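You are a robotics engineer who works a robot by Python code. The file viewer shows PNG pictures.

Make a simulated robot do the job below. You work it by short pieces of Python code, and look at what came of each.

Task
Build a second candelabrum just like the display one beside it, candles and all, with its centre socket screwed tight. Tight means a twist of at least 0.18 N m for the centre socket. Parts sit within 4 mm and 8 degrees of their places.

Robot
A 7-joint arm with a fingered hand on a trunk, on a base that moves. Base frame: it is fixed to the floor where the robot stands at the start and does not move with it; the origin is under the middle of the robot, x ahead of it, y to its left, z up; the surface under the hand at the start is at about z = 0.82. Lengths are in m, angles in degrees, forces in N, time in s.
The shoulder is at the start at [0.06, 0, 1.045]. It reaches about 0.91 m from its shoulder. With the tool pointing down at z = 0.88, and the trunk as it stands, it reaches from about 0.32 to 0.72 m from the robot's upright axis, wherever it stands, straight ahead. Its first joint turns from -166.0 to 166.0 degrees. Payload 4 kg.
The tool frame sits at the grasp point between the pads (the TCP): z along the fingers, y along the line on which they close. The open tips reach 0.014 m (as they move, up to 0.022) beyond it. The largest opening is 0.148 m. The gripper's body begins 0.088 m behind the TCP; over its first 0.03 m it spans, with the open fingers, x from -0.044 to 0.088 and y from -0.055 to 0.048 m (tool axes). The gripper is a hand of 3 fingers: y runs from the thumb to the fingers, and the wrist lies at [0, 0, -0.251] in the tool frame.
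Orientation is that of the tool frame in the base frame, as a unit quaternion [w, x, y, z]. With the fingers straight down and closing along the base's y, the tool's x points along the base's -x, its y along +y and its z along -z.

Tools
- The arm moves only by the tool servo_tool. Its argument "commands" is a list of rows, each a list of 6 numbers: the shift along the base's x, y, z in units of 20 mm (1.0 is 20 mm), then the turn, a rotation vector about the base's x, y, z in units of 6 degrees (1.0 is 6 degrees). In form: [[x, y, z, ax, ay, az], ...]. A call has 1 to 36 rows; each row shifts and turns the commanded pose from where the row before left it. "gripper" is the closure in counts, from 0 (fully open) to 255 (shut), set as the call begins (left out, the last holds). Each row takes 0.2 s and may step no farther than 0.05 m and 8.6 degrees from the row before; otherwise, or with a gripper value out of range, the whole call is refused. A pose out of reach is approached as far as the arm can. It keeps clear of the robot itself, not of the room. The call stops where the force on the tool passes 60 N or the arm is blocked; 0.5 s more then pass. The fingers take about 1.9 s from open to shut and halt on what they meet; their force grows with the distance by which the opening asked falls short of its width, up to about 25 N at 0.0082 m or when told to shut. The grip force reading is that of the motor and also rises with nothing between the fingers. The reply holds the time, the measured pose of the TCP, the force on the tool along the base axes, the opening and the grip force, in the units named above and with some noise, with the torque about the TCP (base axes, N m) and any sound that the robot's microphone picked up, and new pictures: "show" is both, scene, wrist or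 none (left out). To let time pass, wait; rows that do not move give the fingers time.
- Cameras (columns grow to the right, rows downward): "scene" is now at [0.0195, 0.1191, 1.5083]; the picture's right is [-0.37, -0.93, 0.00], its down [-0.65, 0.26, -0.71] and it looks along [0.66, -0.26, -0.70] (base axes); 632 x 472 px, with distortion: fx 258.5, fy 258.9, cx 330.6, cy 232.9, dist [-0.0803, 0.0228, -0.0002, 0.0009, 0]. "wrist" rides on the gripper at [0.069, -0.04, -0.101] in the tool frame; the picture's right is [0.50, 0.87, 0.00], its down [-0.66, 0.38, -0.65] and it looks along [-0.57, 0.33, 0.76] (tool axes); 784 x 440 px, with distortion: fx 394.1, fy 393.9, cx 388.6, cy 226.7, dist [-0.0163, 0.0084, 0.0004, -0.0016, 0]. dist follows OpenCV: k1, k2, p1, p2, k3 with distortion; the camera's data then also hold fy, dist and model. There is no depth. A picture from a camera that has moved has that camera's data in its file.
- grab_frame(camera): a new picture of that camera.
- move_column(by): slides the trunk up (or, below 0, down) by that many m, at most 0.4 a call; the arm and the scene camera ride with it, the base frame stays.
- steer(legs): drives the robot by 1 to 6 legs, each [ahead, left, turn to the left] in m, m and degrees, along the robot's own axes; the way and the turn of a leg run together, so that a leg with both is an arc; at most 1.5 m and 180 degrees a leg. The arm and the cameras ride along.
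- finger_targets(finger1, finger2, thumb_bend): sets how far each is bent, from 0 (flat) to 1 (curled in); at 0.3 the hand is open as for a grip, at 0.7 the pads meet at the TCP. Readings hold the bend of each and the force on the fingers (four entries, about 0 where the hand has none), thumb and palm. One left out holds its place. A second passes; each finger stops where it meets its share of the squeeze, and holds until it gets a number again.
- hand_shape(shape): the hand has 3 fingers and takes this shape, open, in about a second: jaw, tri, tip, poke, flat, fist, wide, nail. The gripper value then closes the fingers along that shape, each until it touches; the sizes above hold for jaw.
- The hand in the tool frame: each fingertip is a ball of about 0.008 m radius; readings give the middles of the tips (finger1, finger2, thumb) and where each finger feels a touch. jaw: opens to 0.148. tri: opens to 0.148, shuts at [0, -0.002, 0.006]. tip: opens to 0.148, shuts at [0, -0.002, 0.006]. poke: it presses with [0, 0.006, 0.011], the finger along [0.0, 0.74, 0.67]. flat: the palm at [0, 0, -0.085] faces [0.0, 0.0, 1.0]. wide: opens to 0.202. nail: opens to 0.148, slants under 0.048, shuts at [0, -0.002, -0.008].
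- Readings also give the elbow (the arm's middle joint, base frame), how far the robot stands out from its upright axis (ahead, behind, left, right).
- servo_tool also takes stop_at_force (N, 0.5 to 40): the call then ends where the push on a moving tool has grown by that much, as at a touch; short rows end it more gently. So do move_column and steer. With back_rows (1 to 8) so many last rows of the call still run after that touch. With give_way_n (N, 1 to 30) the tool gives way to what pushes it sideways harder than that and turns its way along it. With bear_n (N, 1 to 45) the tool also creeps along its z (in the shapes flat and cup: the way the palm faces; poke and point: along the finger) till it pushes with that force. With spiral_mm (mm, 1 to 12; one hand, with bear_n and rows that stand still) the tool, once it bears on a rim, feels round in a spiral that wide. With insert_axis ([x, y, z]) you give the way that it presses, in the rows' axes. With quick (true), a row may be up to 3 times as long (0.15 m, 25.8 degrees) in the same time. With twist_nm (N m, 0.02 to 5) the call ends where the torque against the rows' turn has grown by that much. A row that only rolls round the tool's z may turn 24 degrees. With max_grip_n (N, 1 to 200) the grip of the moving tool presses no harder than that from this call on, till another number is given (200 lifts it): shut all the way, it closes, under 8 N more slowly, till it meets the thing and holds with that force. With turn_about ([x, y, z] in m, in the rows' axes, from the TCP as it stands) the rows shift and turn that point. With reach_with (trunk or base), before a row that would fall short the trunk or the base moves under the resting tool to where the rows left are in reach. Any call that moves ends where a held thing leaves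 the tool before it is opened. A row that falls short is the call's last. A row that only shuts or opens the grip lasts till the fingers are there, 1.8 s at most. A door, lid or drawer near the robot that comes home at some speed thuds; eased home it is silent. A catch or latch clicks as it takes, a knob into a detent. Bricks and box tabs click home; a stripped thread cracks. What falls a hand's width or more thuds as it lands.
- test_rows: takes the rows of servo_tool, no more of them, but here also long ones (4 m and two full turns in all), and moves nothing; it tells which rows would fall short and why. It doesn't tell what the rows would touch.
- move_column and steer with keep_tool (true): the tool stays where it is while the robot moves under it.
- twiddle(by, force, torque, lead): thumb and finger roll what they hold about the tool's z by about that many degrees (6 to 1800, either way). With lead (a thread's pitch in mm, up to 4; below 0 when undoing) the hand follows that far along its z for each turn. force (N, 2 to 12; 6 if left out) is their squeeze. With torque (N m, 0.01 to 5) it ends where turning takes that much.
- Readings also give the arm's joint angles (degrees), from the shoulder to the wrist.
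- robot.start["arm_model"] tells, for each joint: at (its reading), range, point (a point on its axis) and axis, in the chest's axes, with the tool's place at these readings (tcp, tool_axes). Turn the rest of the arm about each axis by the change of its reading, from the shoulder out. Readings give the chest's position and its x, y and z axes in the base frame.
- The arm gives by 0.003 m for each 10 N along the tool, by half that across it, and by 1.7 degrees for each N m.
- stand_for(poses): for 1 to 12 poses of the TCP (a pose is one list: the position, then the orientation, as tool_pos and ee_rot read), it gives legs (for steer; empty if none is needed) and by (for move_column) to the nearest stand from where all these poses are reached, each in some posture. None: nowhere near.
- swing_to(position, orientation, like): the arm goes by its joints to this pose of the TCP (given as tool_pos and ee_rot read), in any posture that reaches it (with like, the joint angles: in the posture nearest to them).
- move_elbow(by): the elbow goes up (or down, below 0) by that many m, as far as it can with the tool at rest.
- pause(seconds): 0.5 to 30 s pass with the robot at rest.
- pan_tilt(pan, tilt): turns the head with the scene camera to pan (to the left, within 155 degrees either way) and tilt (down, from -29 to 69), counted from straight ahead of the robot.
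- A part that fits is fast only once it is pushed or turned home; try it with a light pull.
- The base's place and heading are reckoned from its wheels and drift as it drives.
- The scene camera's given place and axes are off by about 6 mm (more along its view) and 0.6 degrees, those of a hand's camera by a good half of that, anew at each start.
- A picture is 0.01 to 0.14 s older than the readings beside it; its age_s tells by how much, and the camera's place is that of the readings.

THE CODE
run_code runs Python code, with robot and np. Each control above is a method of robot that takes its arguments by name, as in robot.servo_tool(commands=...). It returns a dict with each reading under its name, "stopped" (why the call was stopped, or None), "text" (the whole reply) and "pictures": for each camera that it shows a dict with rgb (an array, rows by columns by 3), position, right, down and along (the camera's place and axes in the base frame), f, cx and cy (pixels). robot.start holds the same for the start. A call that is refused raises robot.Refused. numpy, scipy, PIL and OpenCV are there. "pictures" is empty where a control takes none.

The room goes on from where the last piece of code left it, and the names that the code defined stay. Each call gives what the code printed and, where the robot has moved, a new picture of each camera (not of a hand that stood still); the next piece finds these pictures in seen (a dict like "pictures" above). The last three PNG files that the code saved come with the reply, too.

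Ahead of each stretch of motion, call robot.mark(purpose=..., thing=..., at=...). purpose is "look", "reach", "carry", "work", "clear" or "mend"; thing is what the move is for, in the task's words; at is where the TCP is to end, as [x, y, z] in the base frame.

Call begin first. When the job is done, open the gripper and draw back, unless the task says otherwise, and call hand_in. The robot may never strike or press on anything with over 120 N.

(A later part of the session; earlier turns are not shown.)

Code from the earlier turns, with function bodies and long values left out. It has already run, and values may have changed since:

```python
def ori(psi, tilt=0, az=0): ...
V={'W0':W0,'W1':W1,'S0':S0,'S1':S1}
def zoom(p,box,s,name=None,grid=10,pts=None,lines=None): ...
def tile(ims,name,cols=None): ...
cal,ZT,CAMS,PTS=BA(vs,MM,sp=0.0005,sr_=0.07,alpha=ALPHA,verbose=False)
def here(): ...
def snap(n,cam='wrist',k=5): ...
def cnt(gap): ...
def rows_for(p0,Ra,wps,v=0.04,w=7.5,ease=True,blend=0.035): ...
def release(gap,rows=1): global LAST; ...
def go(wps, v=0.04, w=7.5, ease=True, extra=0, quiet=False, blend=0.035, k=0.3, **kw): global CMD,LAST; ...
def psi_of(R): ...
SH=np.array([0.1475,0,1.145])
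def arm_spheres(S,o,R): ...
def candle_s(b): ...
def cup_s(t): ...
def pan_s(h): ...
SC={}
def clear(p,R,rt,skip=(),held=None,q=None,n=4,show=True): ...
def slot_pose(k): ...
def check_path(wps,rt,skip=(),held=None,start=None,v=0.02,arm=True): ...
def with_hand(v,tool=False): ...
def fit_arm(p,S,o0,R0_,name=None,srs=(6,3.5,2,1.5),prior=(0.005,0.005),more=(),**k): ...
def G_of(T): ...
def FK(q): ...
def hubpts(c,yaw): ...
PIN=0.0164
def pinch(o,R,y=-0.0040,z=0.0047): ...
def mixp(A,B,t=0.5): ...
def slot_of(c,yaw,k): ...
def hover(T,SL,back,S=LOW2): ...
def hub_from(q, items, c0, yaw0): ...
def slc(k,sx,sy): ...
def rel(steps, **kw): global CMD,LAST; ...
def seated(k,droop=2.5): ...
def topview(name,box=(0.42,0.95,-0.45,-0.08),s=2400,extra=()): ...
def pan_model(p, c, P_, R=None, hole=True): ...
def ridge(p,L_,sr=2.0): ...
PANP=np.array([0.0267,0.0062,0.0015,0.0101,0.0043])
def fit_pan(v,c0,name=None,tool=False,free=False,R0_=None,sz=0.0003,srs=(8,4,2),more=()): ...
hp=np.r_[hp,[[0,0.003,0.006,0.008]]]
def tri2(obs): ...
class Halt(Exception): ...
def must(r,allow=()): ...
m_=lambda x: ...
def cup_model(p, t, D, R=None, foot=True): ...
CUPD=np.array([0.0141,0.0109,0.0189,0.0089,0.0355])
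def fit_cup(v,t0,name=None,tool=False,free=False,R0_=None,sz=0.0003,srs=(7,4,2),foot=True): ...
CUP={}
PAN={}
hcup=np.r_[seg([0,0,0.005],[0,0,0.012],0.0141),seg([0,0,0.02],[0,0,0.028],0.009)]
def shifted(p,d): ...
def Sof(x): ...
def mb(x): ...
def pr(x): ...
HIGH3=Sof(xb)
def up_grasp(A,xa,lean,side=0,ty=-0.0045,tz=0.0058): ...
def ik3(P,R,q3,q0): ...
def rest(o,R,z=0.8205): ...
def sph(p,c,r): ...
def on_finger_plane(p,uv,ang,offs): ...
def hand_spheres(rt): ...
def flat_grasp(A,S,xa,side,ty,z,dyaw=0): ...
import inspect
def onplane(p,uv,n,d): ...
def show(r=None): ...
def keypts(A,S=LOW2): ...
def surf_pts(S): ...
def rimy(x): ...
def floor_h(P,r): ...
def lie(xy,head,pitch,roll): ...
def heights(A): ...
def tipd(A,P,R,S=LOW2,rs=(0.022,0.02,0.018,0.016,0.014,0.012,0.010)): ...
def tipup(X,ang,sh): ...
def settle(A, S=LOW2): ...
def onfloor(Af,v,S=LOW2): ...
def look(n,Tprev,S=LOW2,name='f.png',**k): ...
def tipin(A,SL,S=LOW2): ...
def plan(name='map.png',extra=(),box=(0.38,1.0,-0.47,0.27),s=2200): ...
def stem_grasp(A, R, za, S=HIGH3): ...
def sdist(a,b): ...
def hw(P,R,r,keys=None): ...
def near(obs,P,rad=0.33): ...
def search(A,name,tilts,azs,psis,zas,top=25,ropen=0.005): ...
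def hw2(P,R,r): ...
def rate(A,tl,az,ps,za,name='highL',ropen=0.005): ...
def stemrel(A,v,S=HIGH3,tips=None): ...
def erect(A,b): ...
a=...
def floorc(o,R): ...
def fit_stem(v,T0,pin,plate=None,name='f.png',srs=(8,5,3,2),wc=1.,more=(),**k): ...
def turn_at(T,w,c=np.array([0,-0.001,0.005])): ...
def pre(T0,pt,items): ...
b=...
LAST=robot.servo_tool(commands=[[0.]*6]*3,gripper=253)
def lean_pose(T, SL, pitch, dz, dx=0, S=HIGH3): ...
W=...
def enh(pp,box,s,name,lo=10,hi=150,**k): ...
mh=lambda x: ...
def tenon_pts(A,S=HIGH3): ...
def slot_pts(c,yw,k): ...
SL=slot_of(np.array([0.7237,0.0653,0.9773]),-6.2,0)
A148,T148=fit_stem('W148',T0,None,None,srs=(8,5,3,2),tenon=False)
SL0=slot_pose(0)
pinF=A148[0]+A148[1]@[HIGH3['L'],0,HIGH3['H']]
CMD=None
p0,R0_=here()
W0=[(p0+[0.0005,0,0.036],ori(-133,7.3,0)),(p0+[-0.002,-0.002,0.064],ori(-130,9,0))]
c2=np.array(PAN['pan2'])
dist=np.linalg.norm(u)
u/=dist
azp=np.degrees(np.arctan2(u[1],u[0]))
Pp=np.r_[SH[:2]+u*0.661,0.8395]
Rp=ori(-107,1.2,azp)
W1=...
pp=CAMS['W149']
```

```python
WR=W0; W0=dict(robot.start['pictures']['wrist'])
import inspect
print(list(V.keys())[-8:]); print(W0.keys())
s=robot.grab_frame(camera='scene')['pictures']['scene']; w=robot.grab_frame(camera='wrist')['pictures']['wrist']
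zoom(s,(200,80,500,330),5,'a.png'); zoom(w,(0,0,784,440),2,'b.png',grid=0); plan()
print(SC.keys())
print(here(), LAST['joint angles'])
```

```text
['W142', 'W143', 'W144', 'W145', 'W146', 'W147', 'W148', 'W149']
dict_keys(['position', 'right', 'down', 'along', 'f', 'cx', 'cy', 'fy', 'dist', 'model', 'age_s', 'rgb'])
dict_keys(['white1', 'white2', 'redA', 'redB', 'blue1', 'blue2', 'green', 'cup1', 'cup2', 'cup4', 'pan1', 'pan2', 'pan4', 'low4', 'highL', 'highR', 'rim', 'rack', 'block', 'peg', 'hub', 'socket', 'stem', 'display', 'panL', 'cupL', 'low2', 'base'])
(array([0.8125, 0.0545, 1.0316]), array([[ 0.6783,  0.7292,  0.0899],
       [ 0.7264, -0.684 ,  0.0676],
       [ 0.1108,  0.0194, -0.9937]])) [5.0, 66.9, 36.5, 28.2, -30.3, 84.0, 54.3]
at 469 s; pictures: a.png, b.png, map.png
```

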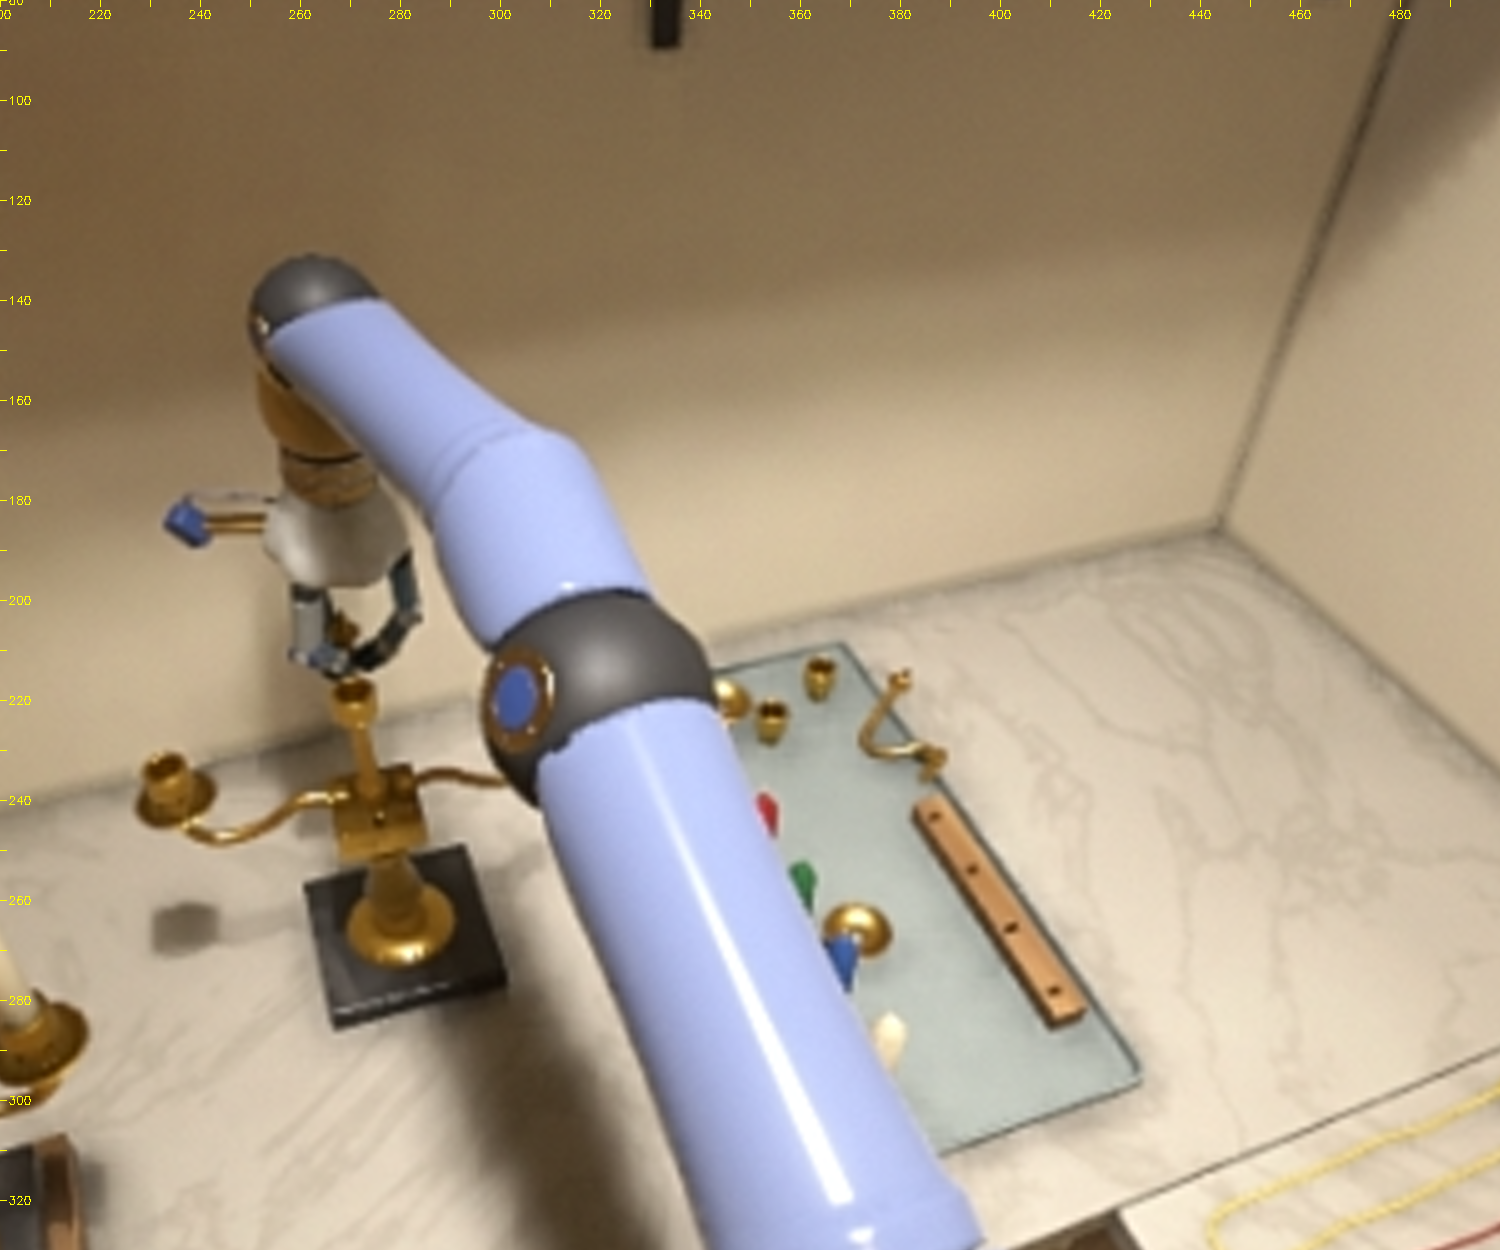

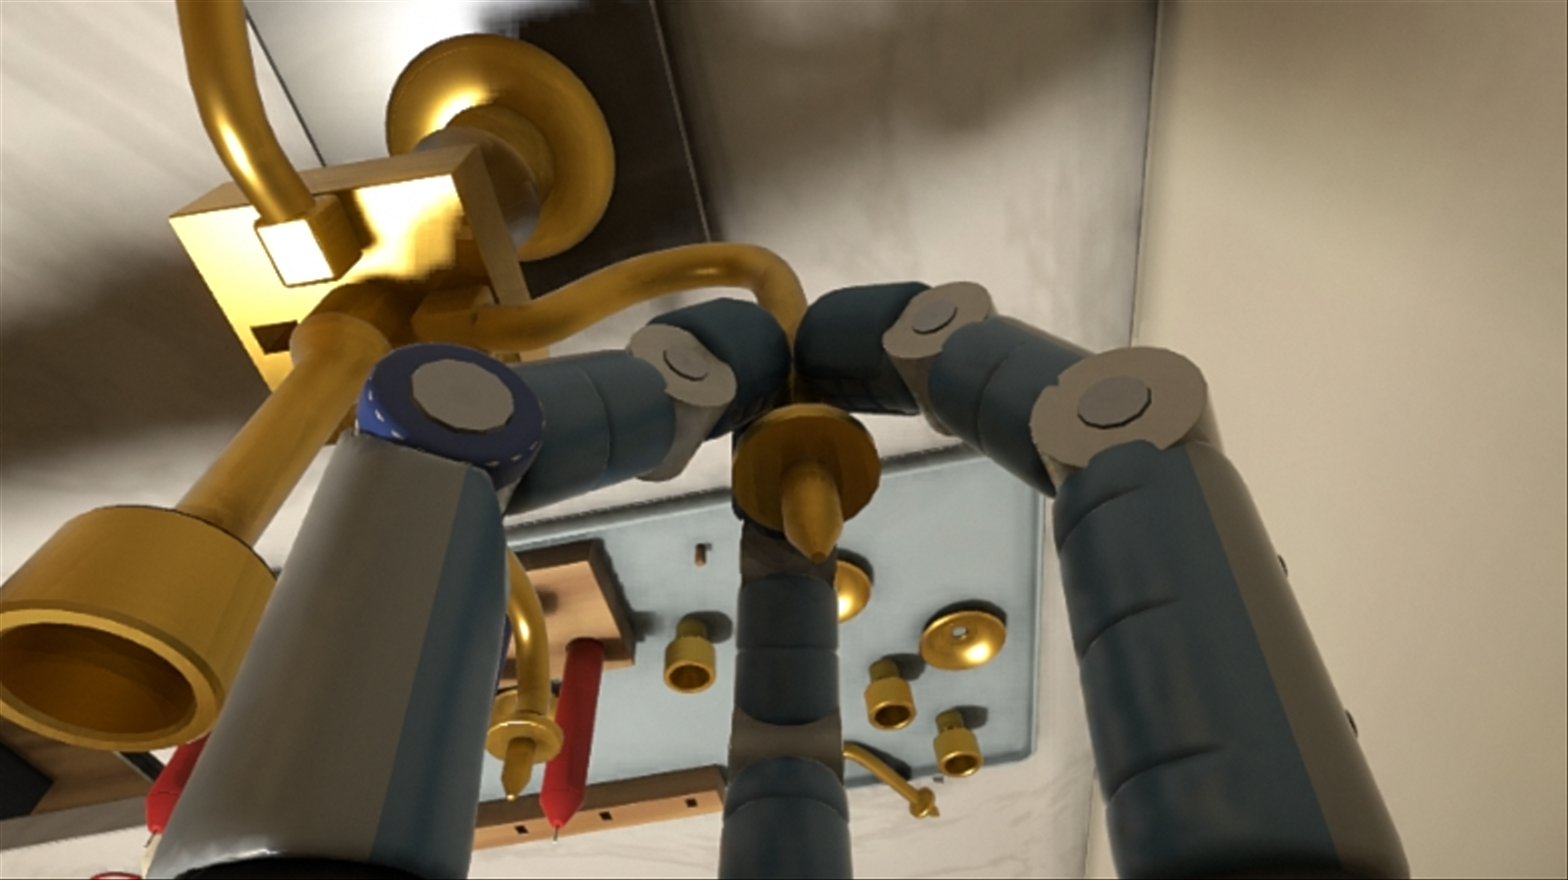

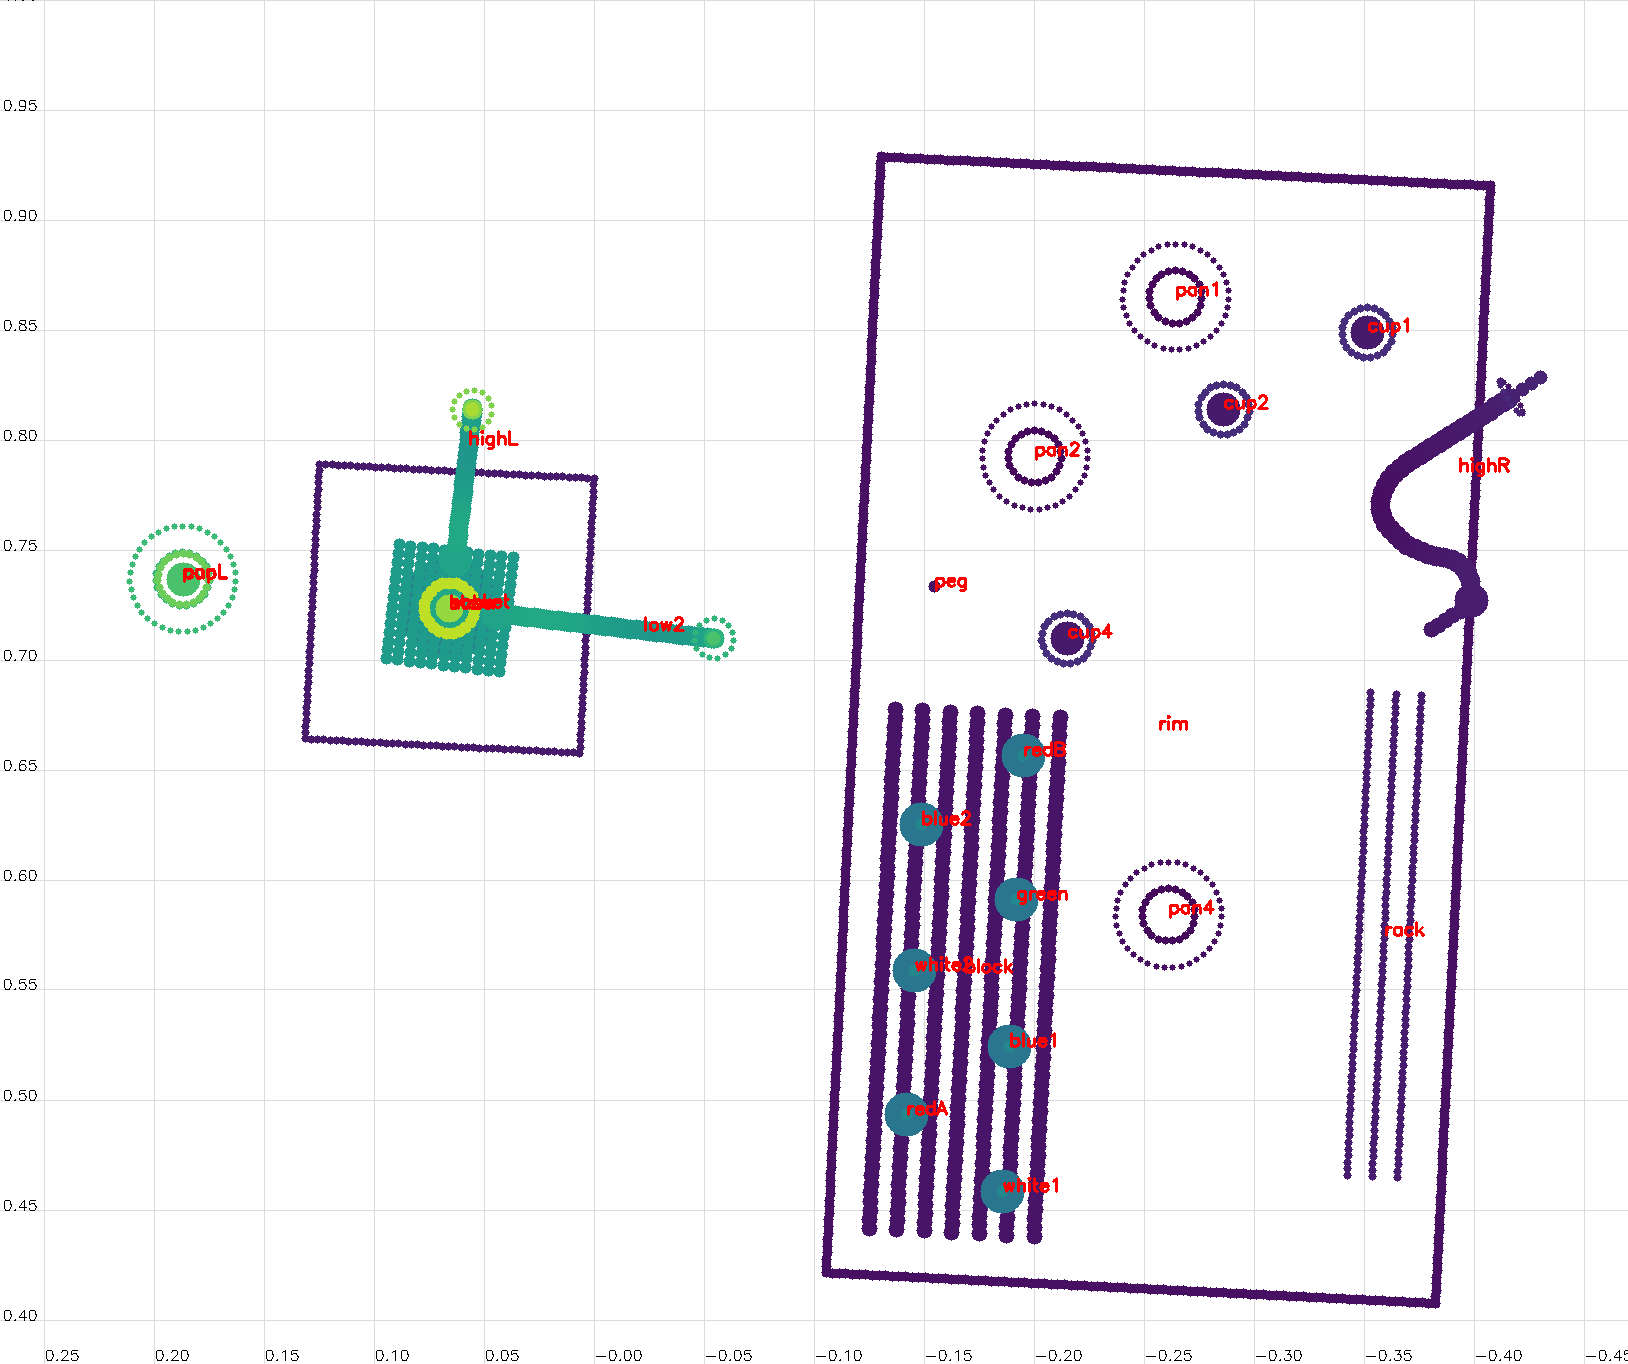

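```python
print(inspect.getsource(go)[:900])
print(Pp, psi_of(Rp), Rp[:,2], WR)
print(CMD)
show()
p_=with_hand('W149',True); print(p_['position'])
print([ (k,getattr(v,'shape',None)) for k,v in [('hp',hp),('hcup',hcup)]], PANP, CUPD)
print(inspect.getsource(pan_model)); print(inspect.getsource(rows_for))
```

```text
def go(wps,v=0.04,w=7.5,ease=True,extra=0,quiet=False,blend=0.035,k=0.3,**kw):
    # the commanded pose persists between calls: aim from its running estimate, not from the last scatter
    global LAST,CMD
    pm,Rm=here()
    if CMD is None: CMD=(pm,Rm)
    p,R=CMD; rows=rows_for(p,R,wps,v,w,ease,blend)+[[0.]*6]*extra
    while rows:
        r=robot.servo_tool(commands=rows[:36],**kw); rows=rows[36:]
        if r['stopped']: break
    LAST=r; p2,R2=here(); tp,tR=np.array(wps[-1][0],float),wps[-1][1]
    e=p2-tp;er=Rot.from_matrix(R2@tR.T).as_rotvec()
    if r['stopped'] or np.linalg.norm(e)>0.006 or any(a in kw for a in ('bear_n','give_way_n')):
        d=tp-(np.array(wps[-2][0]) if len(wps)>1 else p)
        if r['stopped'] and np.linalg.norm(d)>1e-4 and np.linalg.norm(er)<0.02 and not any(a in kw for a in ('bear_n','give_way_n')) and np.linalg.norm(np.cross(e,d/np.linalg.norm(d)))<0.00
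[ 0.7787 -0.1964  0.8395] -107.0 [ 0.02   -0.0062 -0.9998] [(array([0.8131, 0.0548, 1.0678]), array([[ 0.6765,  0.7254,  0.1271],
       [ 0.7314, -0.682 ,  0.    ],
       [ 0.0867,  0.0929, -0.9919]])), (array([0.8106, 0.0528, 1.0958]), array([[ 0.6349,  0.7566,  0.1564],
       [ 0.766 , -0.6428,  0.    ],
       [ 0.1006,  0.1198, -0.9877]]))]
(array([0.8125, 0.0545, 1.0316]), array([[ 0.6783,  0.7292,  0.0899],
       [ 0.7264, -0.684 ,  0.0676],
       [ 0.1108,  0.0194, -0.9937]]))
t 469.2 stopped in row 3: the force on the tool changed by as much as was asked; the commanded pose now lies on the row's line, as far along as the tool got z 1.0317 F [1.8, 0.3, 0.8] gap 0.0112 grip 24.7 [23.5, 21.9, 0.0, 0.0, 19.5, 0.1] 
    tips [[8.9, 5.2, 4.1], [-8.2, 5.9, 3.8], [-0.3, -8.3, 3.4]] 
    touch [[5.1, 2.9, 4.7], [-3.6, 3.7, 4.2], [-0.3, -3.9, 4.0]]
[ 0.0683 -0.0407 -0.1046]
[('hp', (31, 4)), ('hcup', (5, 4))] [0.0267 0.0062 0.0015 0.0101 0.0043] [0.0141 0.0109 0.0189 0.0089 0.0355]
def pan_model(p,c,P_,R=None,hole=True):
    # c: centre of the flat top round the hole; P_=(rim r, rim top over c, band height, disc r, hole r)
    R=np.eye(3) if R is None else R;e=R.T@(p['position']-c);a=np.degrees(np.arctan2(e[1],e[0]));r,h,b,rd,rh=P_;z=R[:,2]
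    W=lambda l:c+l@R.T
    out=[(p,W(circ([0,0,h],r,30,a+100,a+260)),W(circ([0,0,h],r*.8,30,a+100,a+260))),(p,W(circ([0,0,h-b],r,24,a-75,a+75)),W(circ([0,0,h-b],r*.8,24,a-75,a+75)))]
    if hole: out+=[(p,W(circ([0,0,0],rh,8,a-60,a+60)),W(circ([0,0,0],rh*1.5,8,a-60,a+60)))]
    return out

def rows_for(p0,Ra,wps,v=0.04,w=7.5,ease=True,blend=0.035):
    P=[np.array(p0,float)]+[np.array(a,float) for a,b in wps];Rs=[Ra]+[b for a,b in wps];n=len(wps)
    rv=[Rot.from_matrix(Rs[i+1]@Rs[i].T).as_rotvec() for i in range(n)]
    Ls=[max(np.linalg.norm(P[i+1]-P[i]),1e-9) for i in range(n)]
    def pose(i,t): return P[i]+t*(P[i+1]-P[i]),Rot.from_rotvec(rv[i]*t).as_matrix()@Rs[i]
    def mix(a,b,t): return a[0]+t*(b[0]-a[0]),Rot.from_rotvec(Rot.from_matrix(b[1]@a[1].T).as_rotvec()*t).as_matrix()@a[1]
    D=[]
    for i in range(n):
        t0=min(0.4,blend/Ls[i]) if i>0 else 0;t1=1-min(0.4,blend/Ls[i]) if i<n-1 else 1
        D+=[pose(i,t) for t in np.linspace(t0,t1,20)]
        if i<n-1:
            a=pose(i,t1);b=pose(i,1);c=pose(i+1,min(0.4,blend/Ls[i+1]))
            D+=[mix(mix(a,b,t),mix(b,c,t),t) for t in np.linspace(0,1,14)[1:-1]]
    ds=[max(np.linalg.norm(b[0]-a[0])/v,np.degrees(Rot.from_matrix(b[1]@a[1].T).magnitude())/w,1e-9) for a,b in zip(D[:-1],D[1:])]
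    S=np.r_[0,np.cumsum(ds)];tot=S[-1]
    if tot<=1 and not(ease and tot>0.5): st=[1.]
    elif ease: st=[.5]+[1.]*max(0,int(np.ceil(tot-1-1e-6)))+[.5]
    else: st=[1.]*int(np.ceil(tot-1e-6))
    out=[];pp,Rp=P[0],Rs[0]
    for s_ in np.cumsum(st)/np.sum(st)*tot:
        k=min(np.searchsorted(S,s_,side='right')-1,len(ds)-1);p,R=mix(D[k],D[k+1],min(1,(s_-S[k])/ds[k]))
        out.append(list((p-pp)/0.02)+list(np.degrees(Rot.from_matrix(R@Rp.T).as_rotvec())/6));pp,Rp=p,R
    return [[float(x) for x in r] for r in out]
at 469 s; pictures: none, as the robot has not moved
```

```python
p0=here()[0]
Hv=(Pp+[-0.001,0,0.05],Rp)
WP=[(np.array([0.795,-0.05,1.085]),ori(-122,7,-5)),(np.array([0.779,-0.175,0.98]),ori(-110,3,-17)),Hv]
check_path(WR,0.025,skip=('highL',))
check_path(WP,0.045,start=WR[-1])
robot.mark(purpose='clear',thing='far high arm',at=[float(x) for x in WR[-1][0]])
release(0.034,3); show()
```

```text
path rows 4 max reach 0.658 th/socket 28.5@0 thtip/socket 47.6@3 palm/socket 60.7@0 f2/socket 67.3@1 thtip/hub 68.3@0 f2tip/socket 68.5@1 q6 max 83 q7 44..47
   path rows 18 max reach 0.655 th/socket 26.5@0 thtip/cup4 27.4@17 thtip/socket 28.4@0 th/cup4 30.3@17 thtip/highL 31.7@0 f1tip/highL 34.4@0 q6 max 82 q7 0..42
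released: gap 0.0336 F [-1.2, 1.0, 0.7]
t 471.1 None z 1.0309 F [-1.2, 1.0, 0.7] gap 0.0336 grip 0.1 [0.0, 0.0, 0.0, 0.1, 0.0, 0.0] 
    tips [[22.5, 13.0, 5.0], [-22.0, 11.6, 6.2], [0.0, -25.9, 6.2]] 
    touch []
at 471 s; pictures: scene, wrist
```

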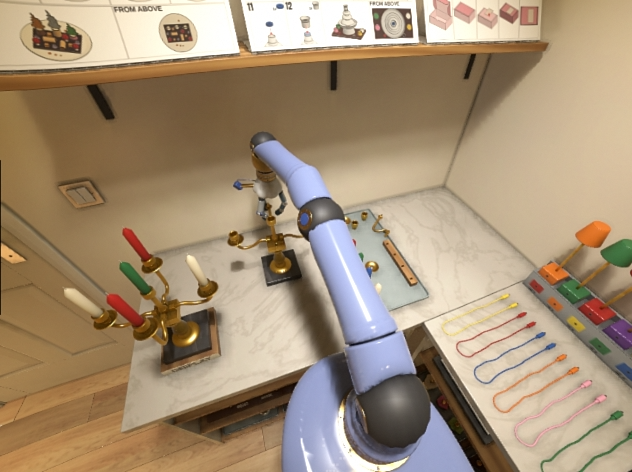

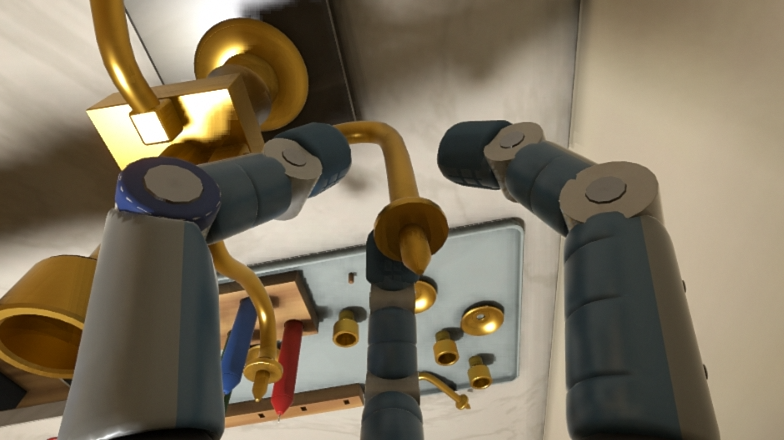

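```python
snap('W150'); zoom(V['W150'],(200,80,560,330),4,'a.png')
must(go(WR,v=0.025))
snap('W151')
```

```text
t 472.2 stop None F [0.1, -0.7, 0.2] T [0.01, 0.03, -0.02] gap 0.0336 grip 0.1 ff [0.0, 0.0, 0.2, 0.0] q [4, 60, 34, 30, -31, 85, 52] ch 1.1462
   at [0.8099 0.0528 1.0941] err mm [-0.7  0.  -1.6] deg [0.3  0.19 0.03]
at 472 s; pictures: scene, wrist, a.png
```

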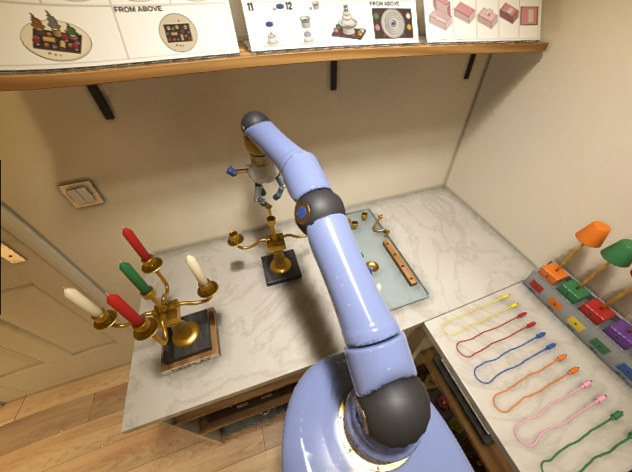

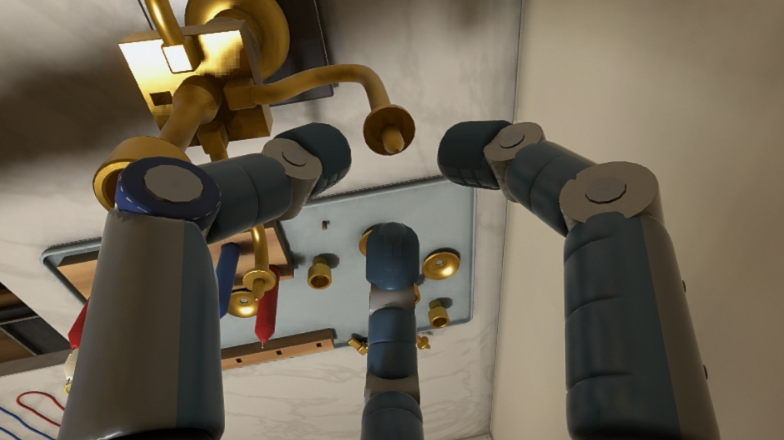

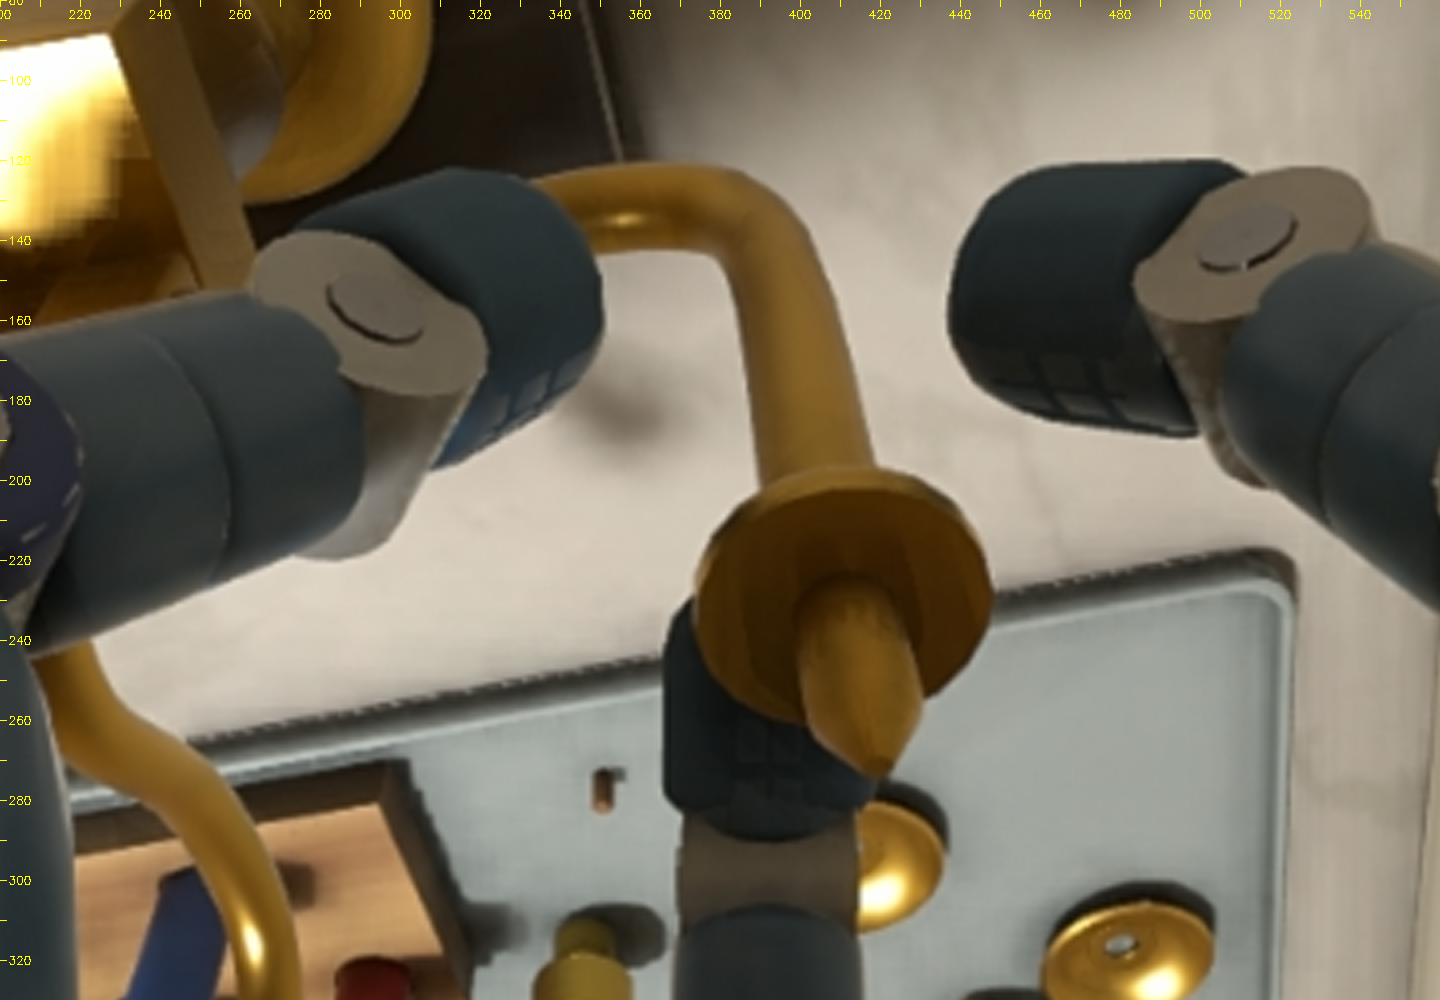

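```python
zoom(V['W151'],(200,50,440,180),7,'a.png')
zoom(V['W151'],(110,20,330,170),7,'b.png')
print(HIGH3)
```

```text
{'r': np.float64(0.00462159825852416), 'bx0': np.float64(-0.005849442125344965), 'bx1': np.float64(0.007382868152320507), 'by': np.float64(0.00576925669505234), 'bz': np.float64(0.013412096174307714), 'tx': 0.0048, 'ty': np.float64(0.0027470759929005837), 'tz': np.float64(0.020411815860248893), 'pr': np.float64(0.010686861411293627), 'pinr': np.float64(0.0035488269032958888), 'z0': np.float64(0.011362523003602779), 'L': np.float64(0.06987788054480641), 'H': np.float64(0.07310702521666133), 'cp': array([[ 0.017 ,  0.0115],
       [ 0.0298,  0.0012],
       [ 0.045 , -0.0072],
       [ 0.0602, -0.0068],
       [ 0.0687,  0.0046],
       [ 0.0704,  0.0221],
       [ 0.0701,  0.045 ]])}
at 472 s; pictures: a.png, b.png
```

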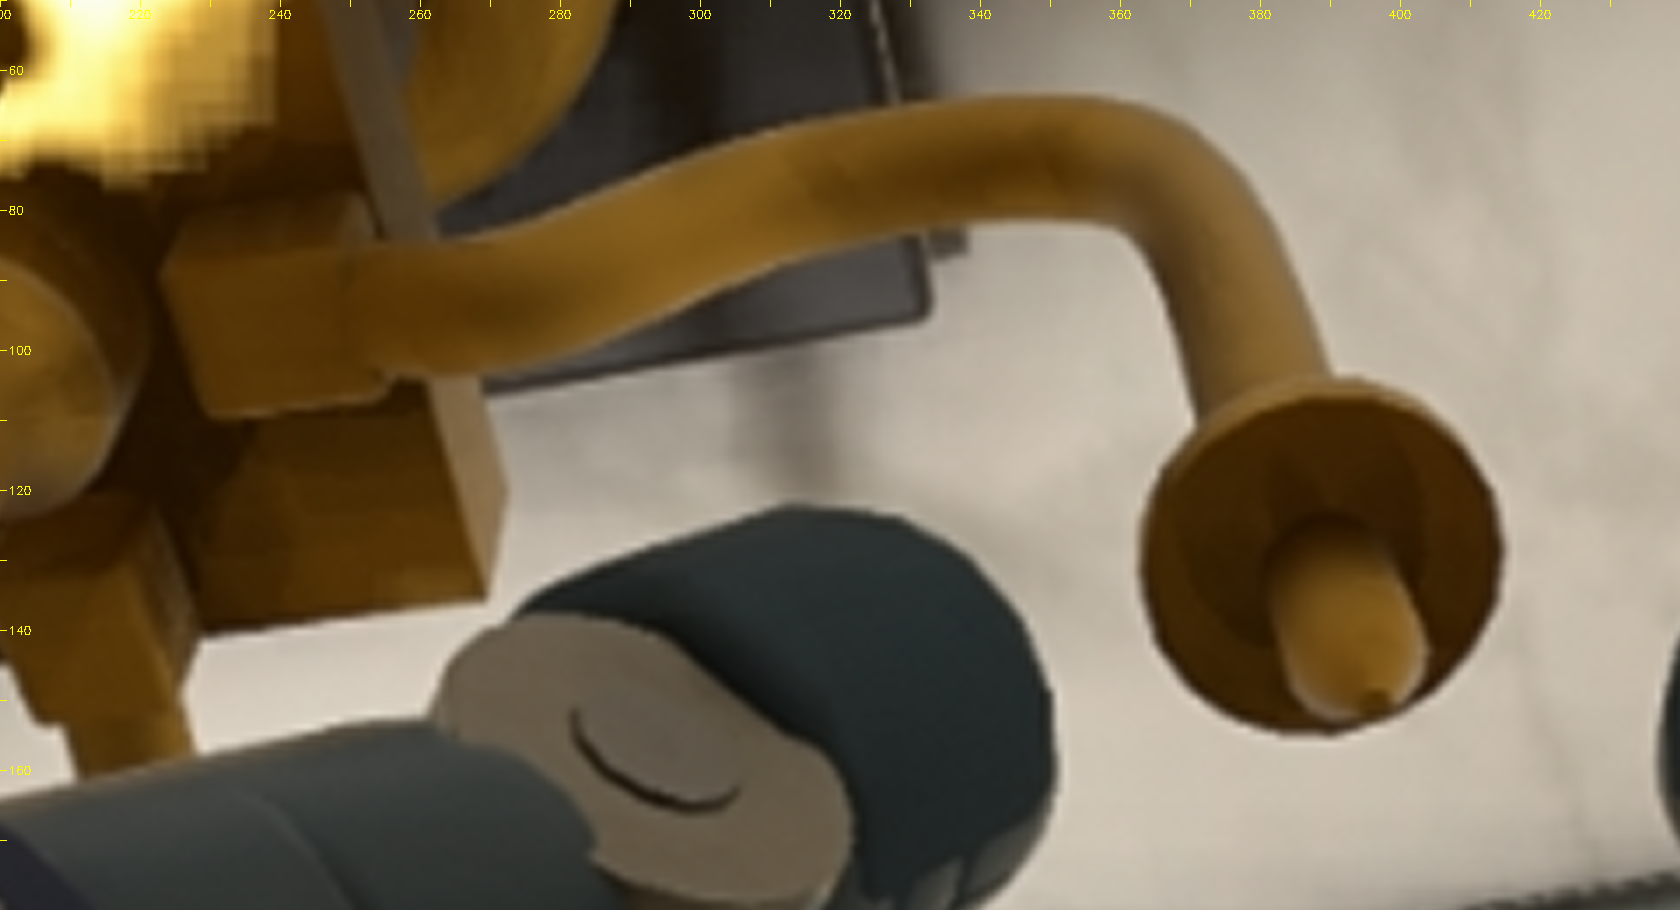

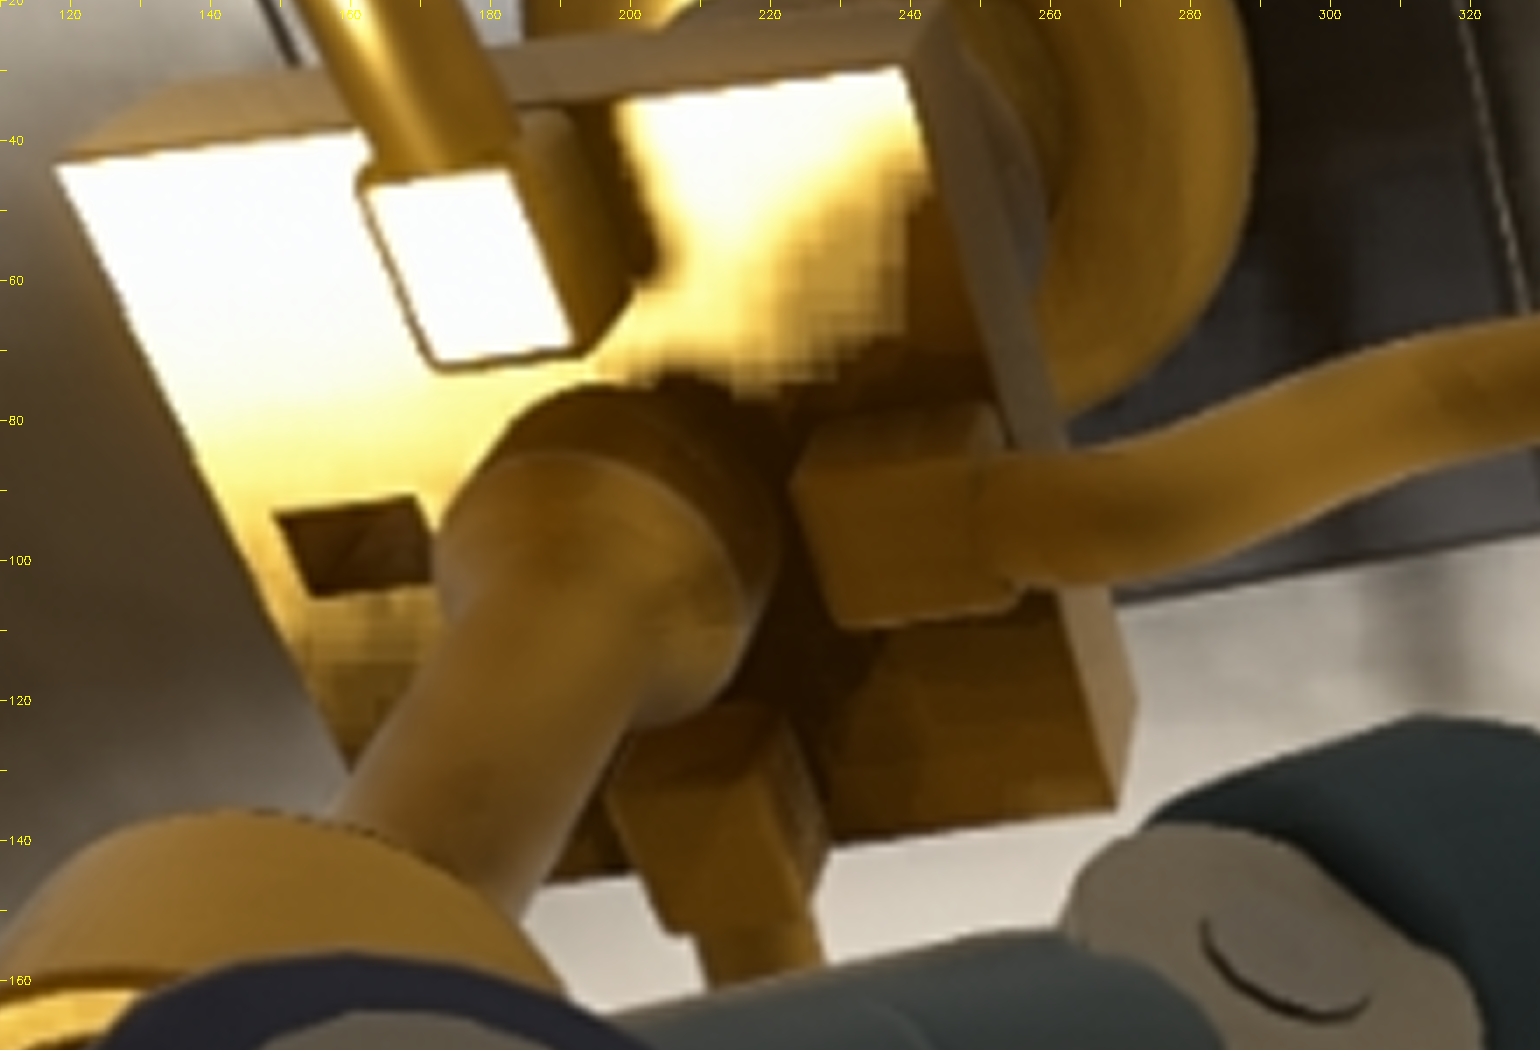

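```python
pinF=tri2([('W150',(419.2,270.5)),('W151',(396.6,150.0))])
plF=tri2([('W150',(411.2,231.5)),('W151',(389.0,130.8))])
AF=fit_arm(with_hand('W151'),HIGH3,*slot_pose(0),name='a.png',more=[with_hand('W150')])
print(AF[0],slot_pose(0)[0],AF[1][:,2], AF[0]+AF[1]@[HIGH3['L'],0,HIGH3['H']+PIN])
SC['highL']=arm_spheres(HIGH3,*AF)
robot.mark(purpose='reach',thing='drip pan',at=[float(x) for x in Pp])
must(go(WP,v=0.04,gripper=cnt(0.074)))
snap('W152')
c2,_=fit_pan('W152',np.array(PAN['pan2']) if len(PAN['pan2'])==3 else np.r_[PAN['pan2'],0.8266],'b.png')
```

```text
tri [0.8162 0.0558 1.0669] [array([0.2, 0. ]), array([-0.1, -0. ])]
   tri [0.8159 0.0555 1.0494] [array([-0.2, -0. ]), array([0.2, 0. ])]
  arm fit: shift mm [1.08 0.24 2.36] turn [-0.    0.82  0.41] med px 0.25 sd [0.04 0.07 0.1 ] [0.05 0.03 0.08]
[0.7453 0.0635 0.979 ] [0.7443 0.0632 0.9766] [0.0144 0.0001 0.9999] [0.8161 0.056  1.0675]
t 474.6 stop None F [0.0, 0.2, -0.1] T [0.02, 0.02, 0.01] gap 0.0733 grip 0.0 ff [0.0, 0.0, 0.1, 0.0] q [26, 77, 34, 31, -34, 75, 8] ch 1.1464
   at [ 0.7773 -0.1938  0.8882] err mm [-0.4  2.6 -1.3] deg [0.34 0.14 0.32]
   pan [ 0.7921 -0.2003  0.8258] shift [ 0.1  0.2 -0.5] tilt [0.1 0.1] med 0.25
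at 475 s; pictures: scene, wrist, a.png, b.png
```

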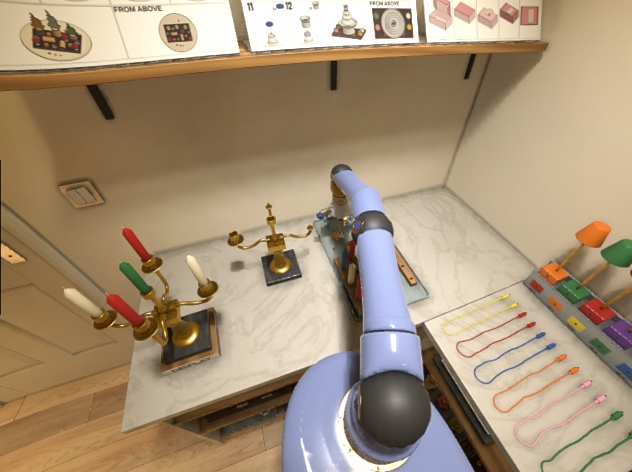

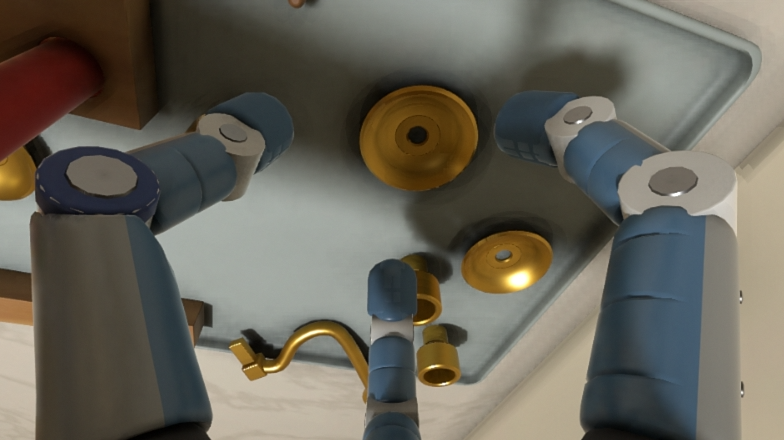

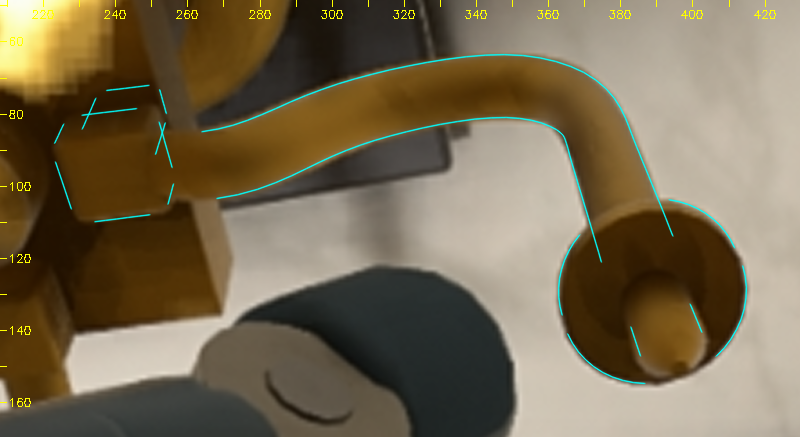

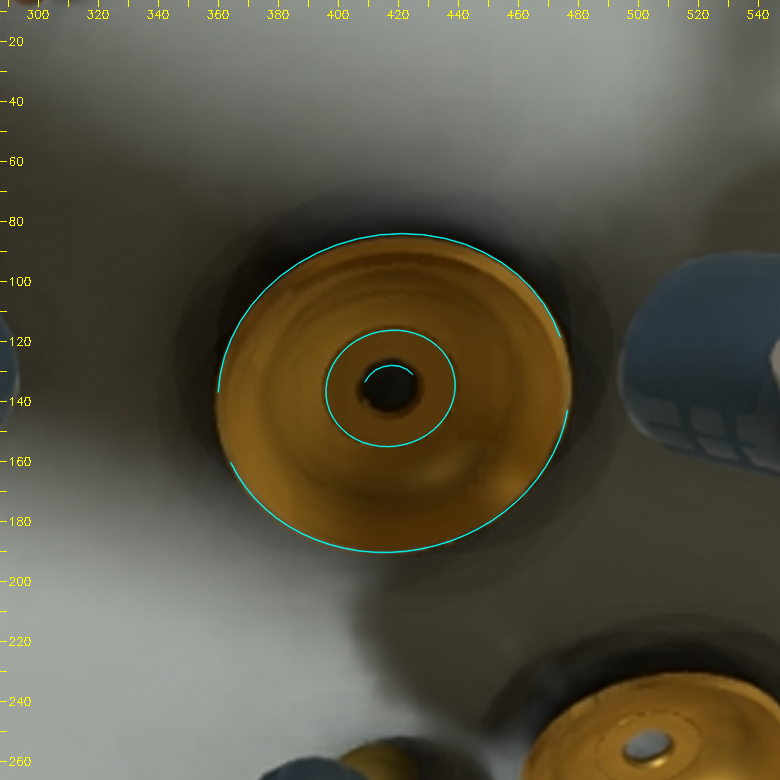

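```python
SC['pan2']=pan_s(c2)
check_path([(Pp,Rp)],0.0447)
must(go([(Pp+[0,0,0.006],Rp)],v=0.025))
r=go([(Pp+[0,0,-0.003],Rp)],v=0.003,ease=False,stop_at_force=1.5); show()
snap('W153')
```

```text
path rows 3 max reach 0.658 thtip/floor -0.7@2 f1tip/floor 0.7@2 f2tip/floor 0.7@2 th/floor 4.6@2 f1/floor 4.9@2 f2/floor 4.9@2 q6 max 71 q7 0..0
t 475.6 stop None F [0.2, 0.2, 0.3] T [-0.02, 0.01, 0.0] gap 0.0733 grip 0.0 ff [0.0, 0.0, 0.0, 0.0] q [25, 83, 33, 28, -34, 72, 7] ch 1.1464
   at [ 0.7785 -0.1954  0.8445] err mm [-0.1  1.  -1. ] deg [0.27 0.15 0.28]
t 476.8 stop stopped in row 3: the force on the tool changed by as much as was asked; the commanded pose now lies on the row's line, as far along as the tool got F [-0.6, -0.1, 1.1] T [0.04, 0.07, 0.02] gap 0.0734 grip 0.1 ff [0.2, 0.0, 0.9, 0.0] q [24, 84, 33, 25, -34, 73, 6] ch 1.1464
   >> touch: [-, -, [-0.0019, -0.0477, 0.0125]]
   >> stopped in row 3: the force on the tool changed by as much as was asked; the commanded pose now lies on the row's line, as far along as the tool got
   at [ 0.7791 -0.1964  0.8392] err mm [ 0.4 -0.   2.7] deg [0.33 0.11 0.25]
t 476.8 stopped in row 3: the force on the tool changed by as much as was asked; the commanded pose now lies on the row's line, as far along as the tool got z 0.8396 F [-0.6, -0.1, 1.1] gap 0.0734 grip 0.1 [0.2, 0.0, 0.0, 0.0, 0.9, 0.0] 
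    tips [[38.4, 22.0, 5.8], [-37.7, 21.1, 6.0], [0.8, -44.8, 5.2]] 
    touch [None, None, [-1.9, -47.7, 12.5]]
at 477 s; pictures: scene, wrist
```

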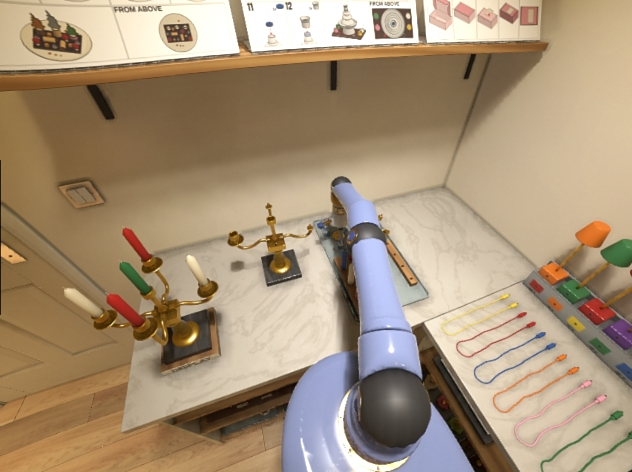

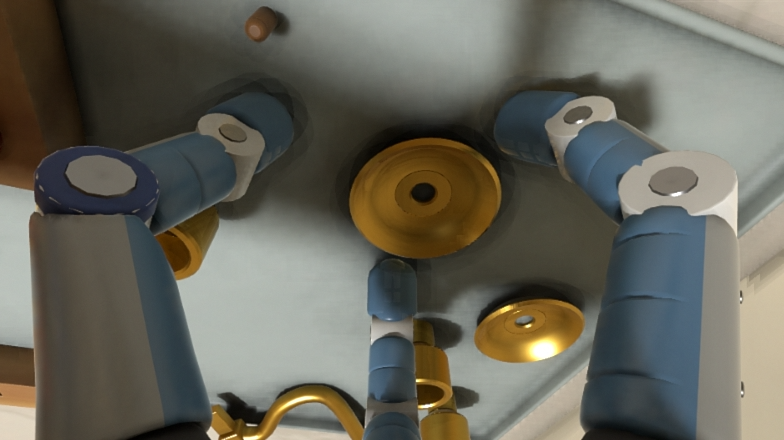

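```python
r=rel([([0,0,0.0004],1),([0,0,0],7)],gripper=cnt(0.0435),max_grip_n=3); show()
snap('W154')
ct,Rt=fit_pan('W154',np.array([0,0,0.0125]),'a.png',tool=True,free=True,R0_=np.diag([1.,-1,-1]),sz=0.003)
```

```text
t 478.8 stop None F [0.3, 0.0, 0.7] T [0.02, 0.02, -0.02] gap 0.0496 grip 2.9 ff [2.8, 2.9, 1.0, 0.0] q [24, 84, 33, 26, -34, 73, 6] ch 1.1464
   >> mean force: [-0.02, 0.09, 0.26]
   >> touch: [[0.0234, 0.0133, 0.005], [-0.0225, 0.0127, 0.0052], [0.0007, -0.0226, 0.0055]]
   at [ 0.7803 -0.1966  0.84  ] moved mm [ 1.2 -0.2  0.8] asked [0.  0.  0.4]
t 478.8 None z 0.8401 F [0.3, 0.0, 0.7] gap 0.0496 grip 2.9 [2.8, 2.9, 0.0, 0.1, 1.0, 0.0] 
    tips [[29.8, 14.4, 5.1], [-30.3, 15.0, 5.9], [0.0, -30.2, 4.8]] 
    touch [[23.4, 13.3, 5.0], [-22.5, 12.7, 5.2], [0.7, -22.6, 5.5]]
   pan [-0.0006  0.0029  0.0136] shift [-0.6  2.9  1.1] tilt [-1.3 -0.2] med 0.13
at 479 s; pictures: scene, wrist, a.png
```

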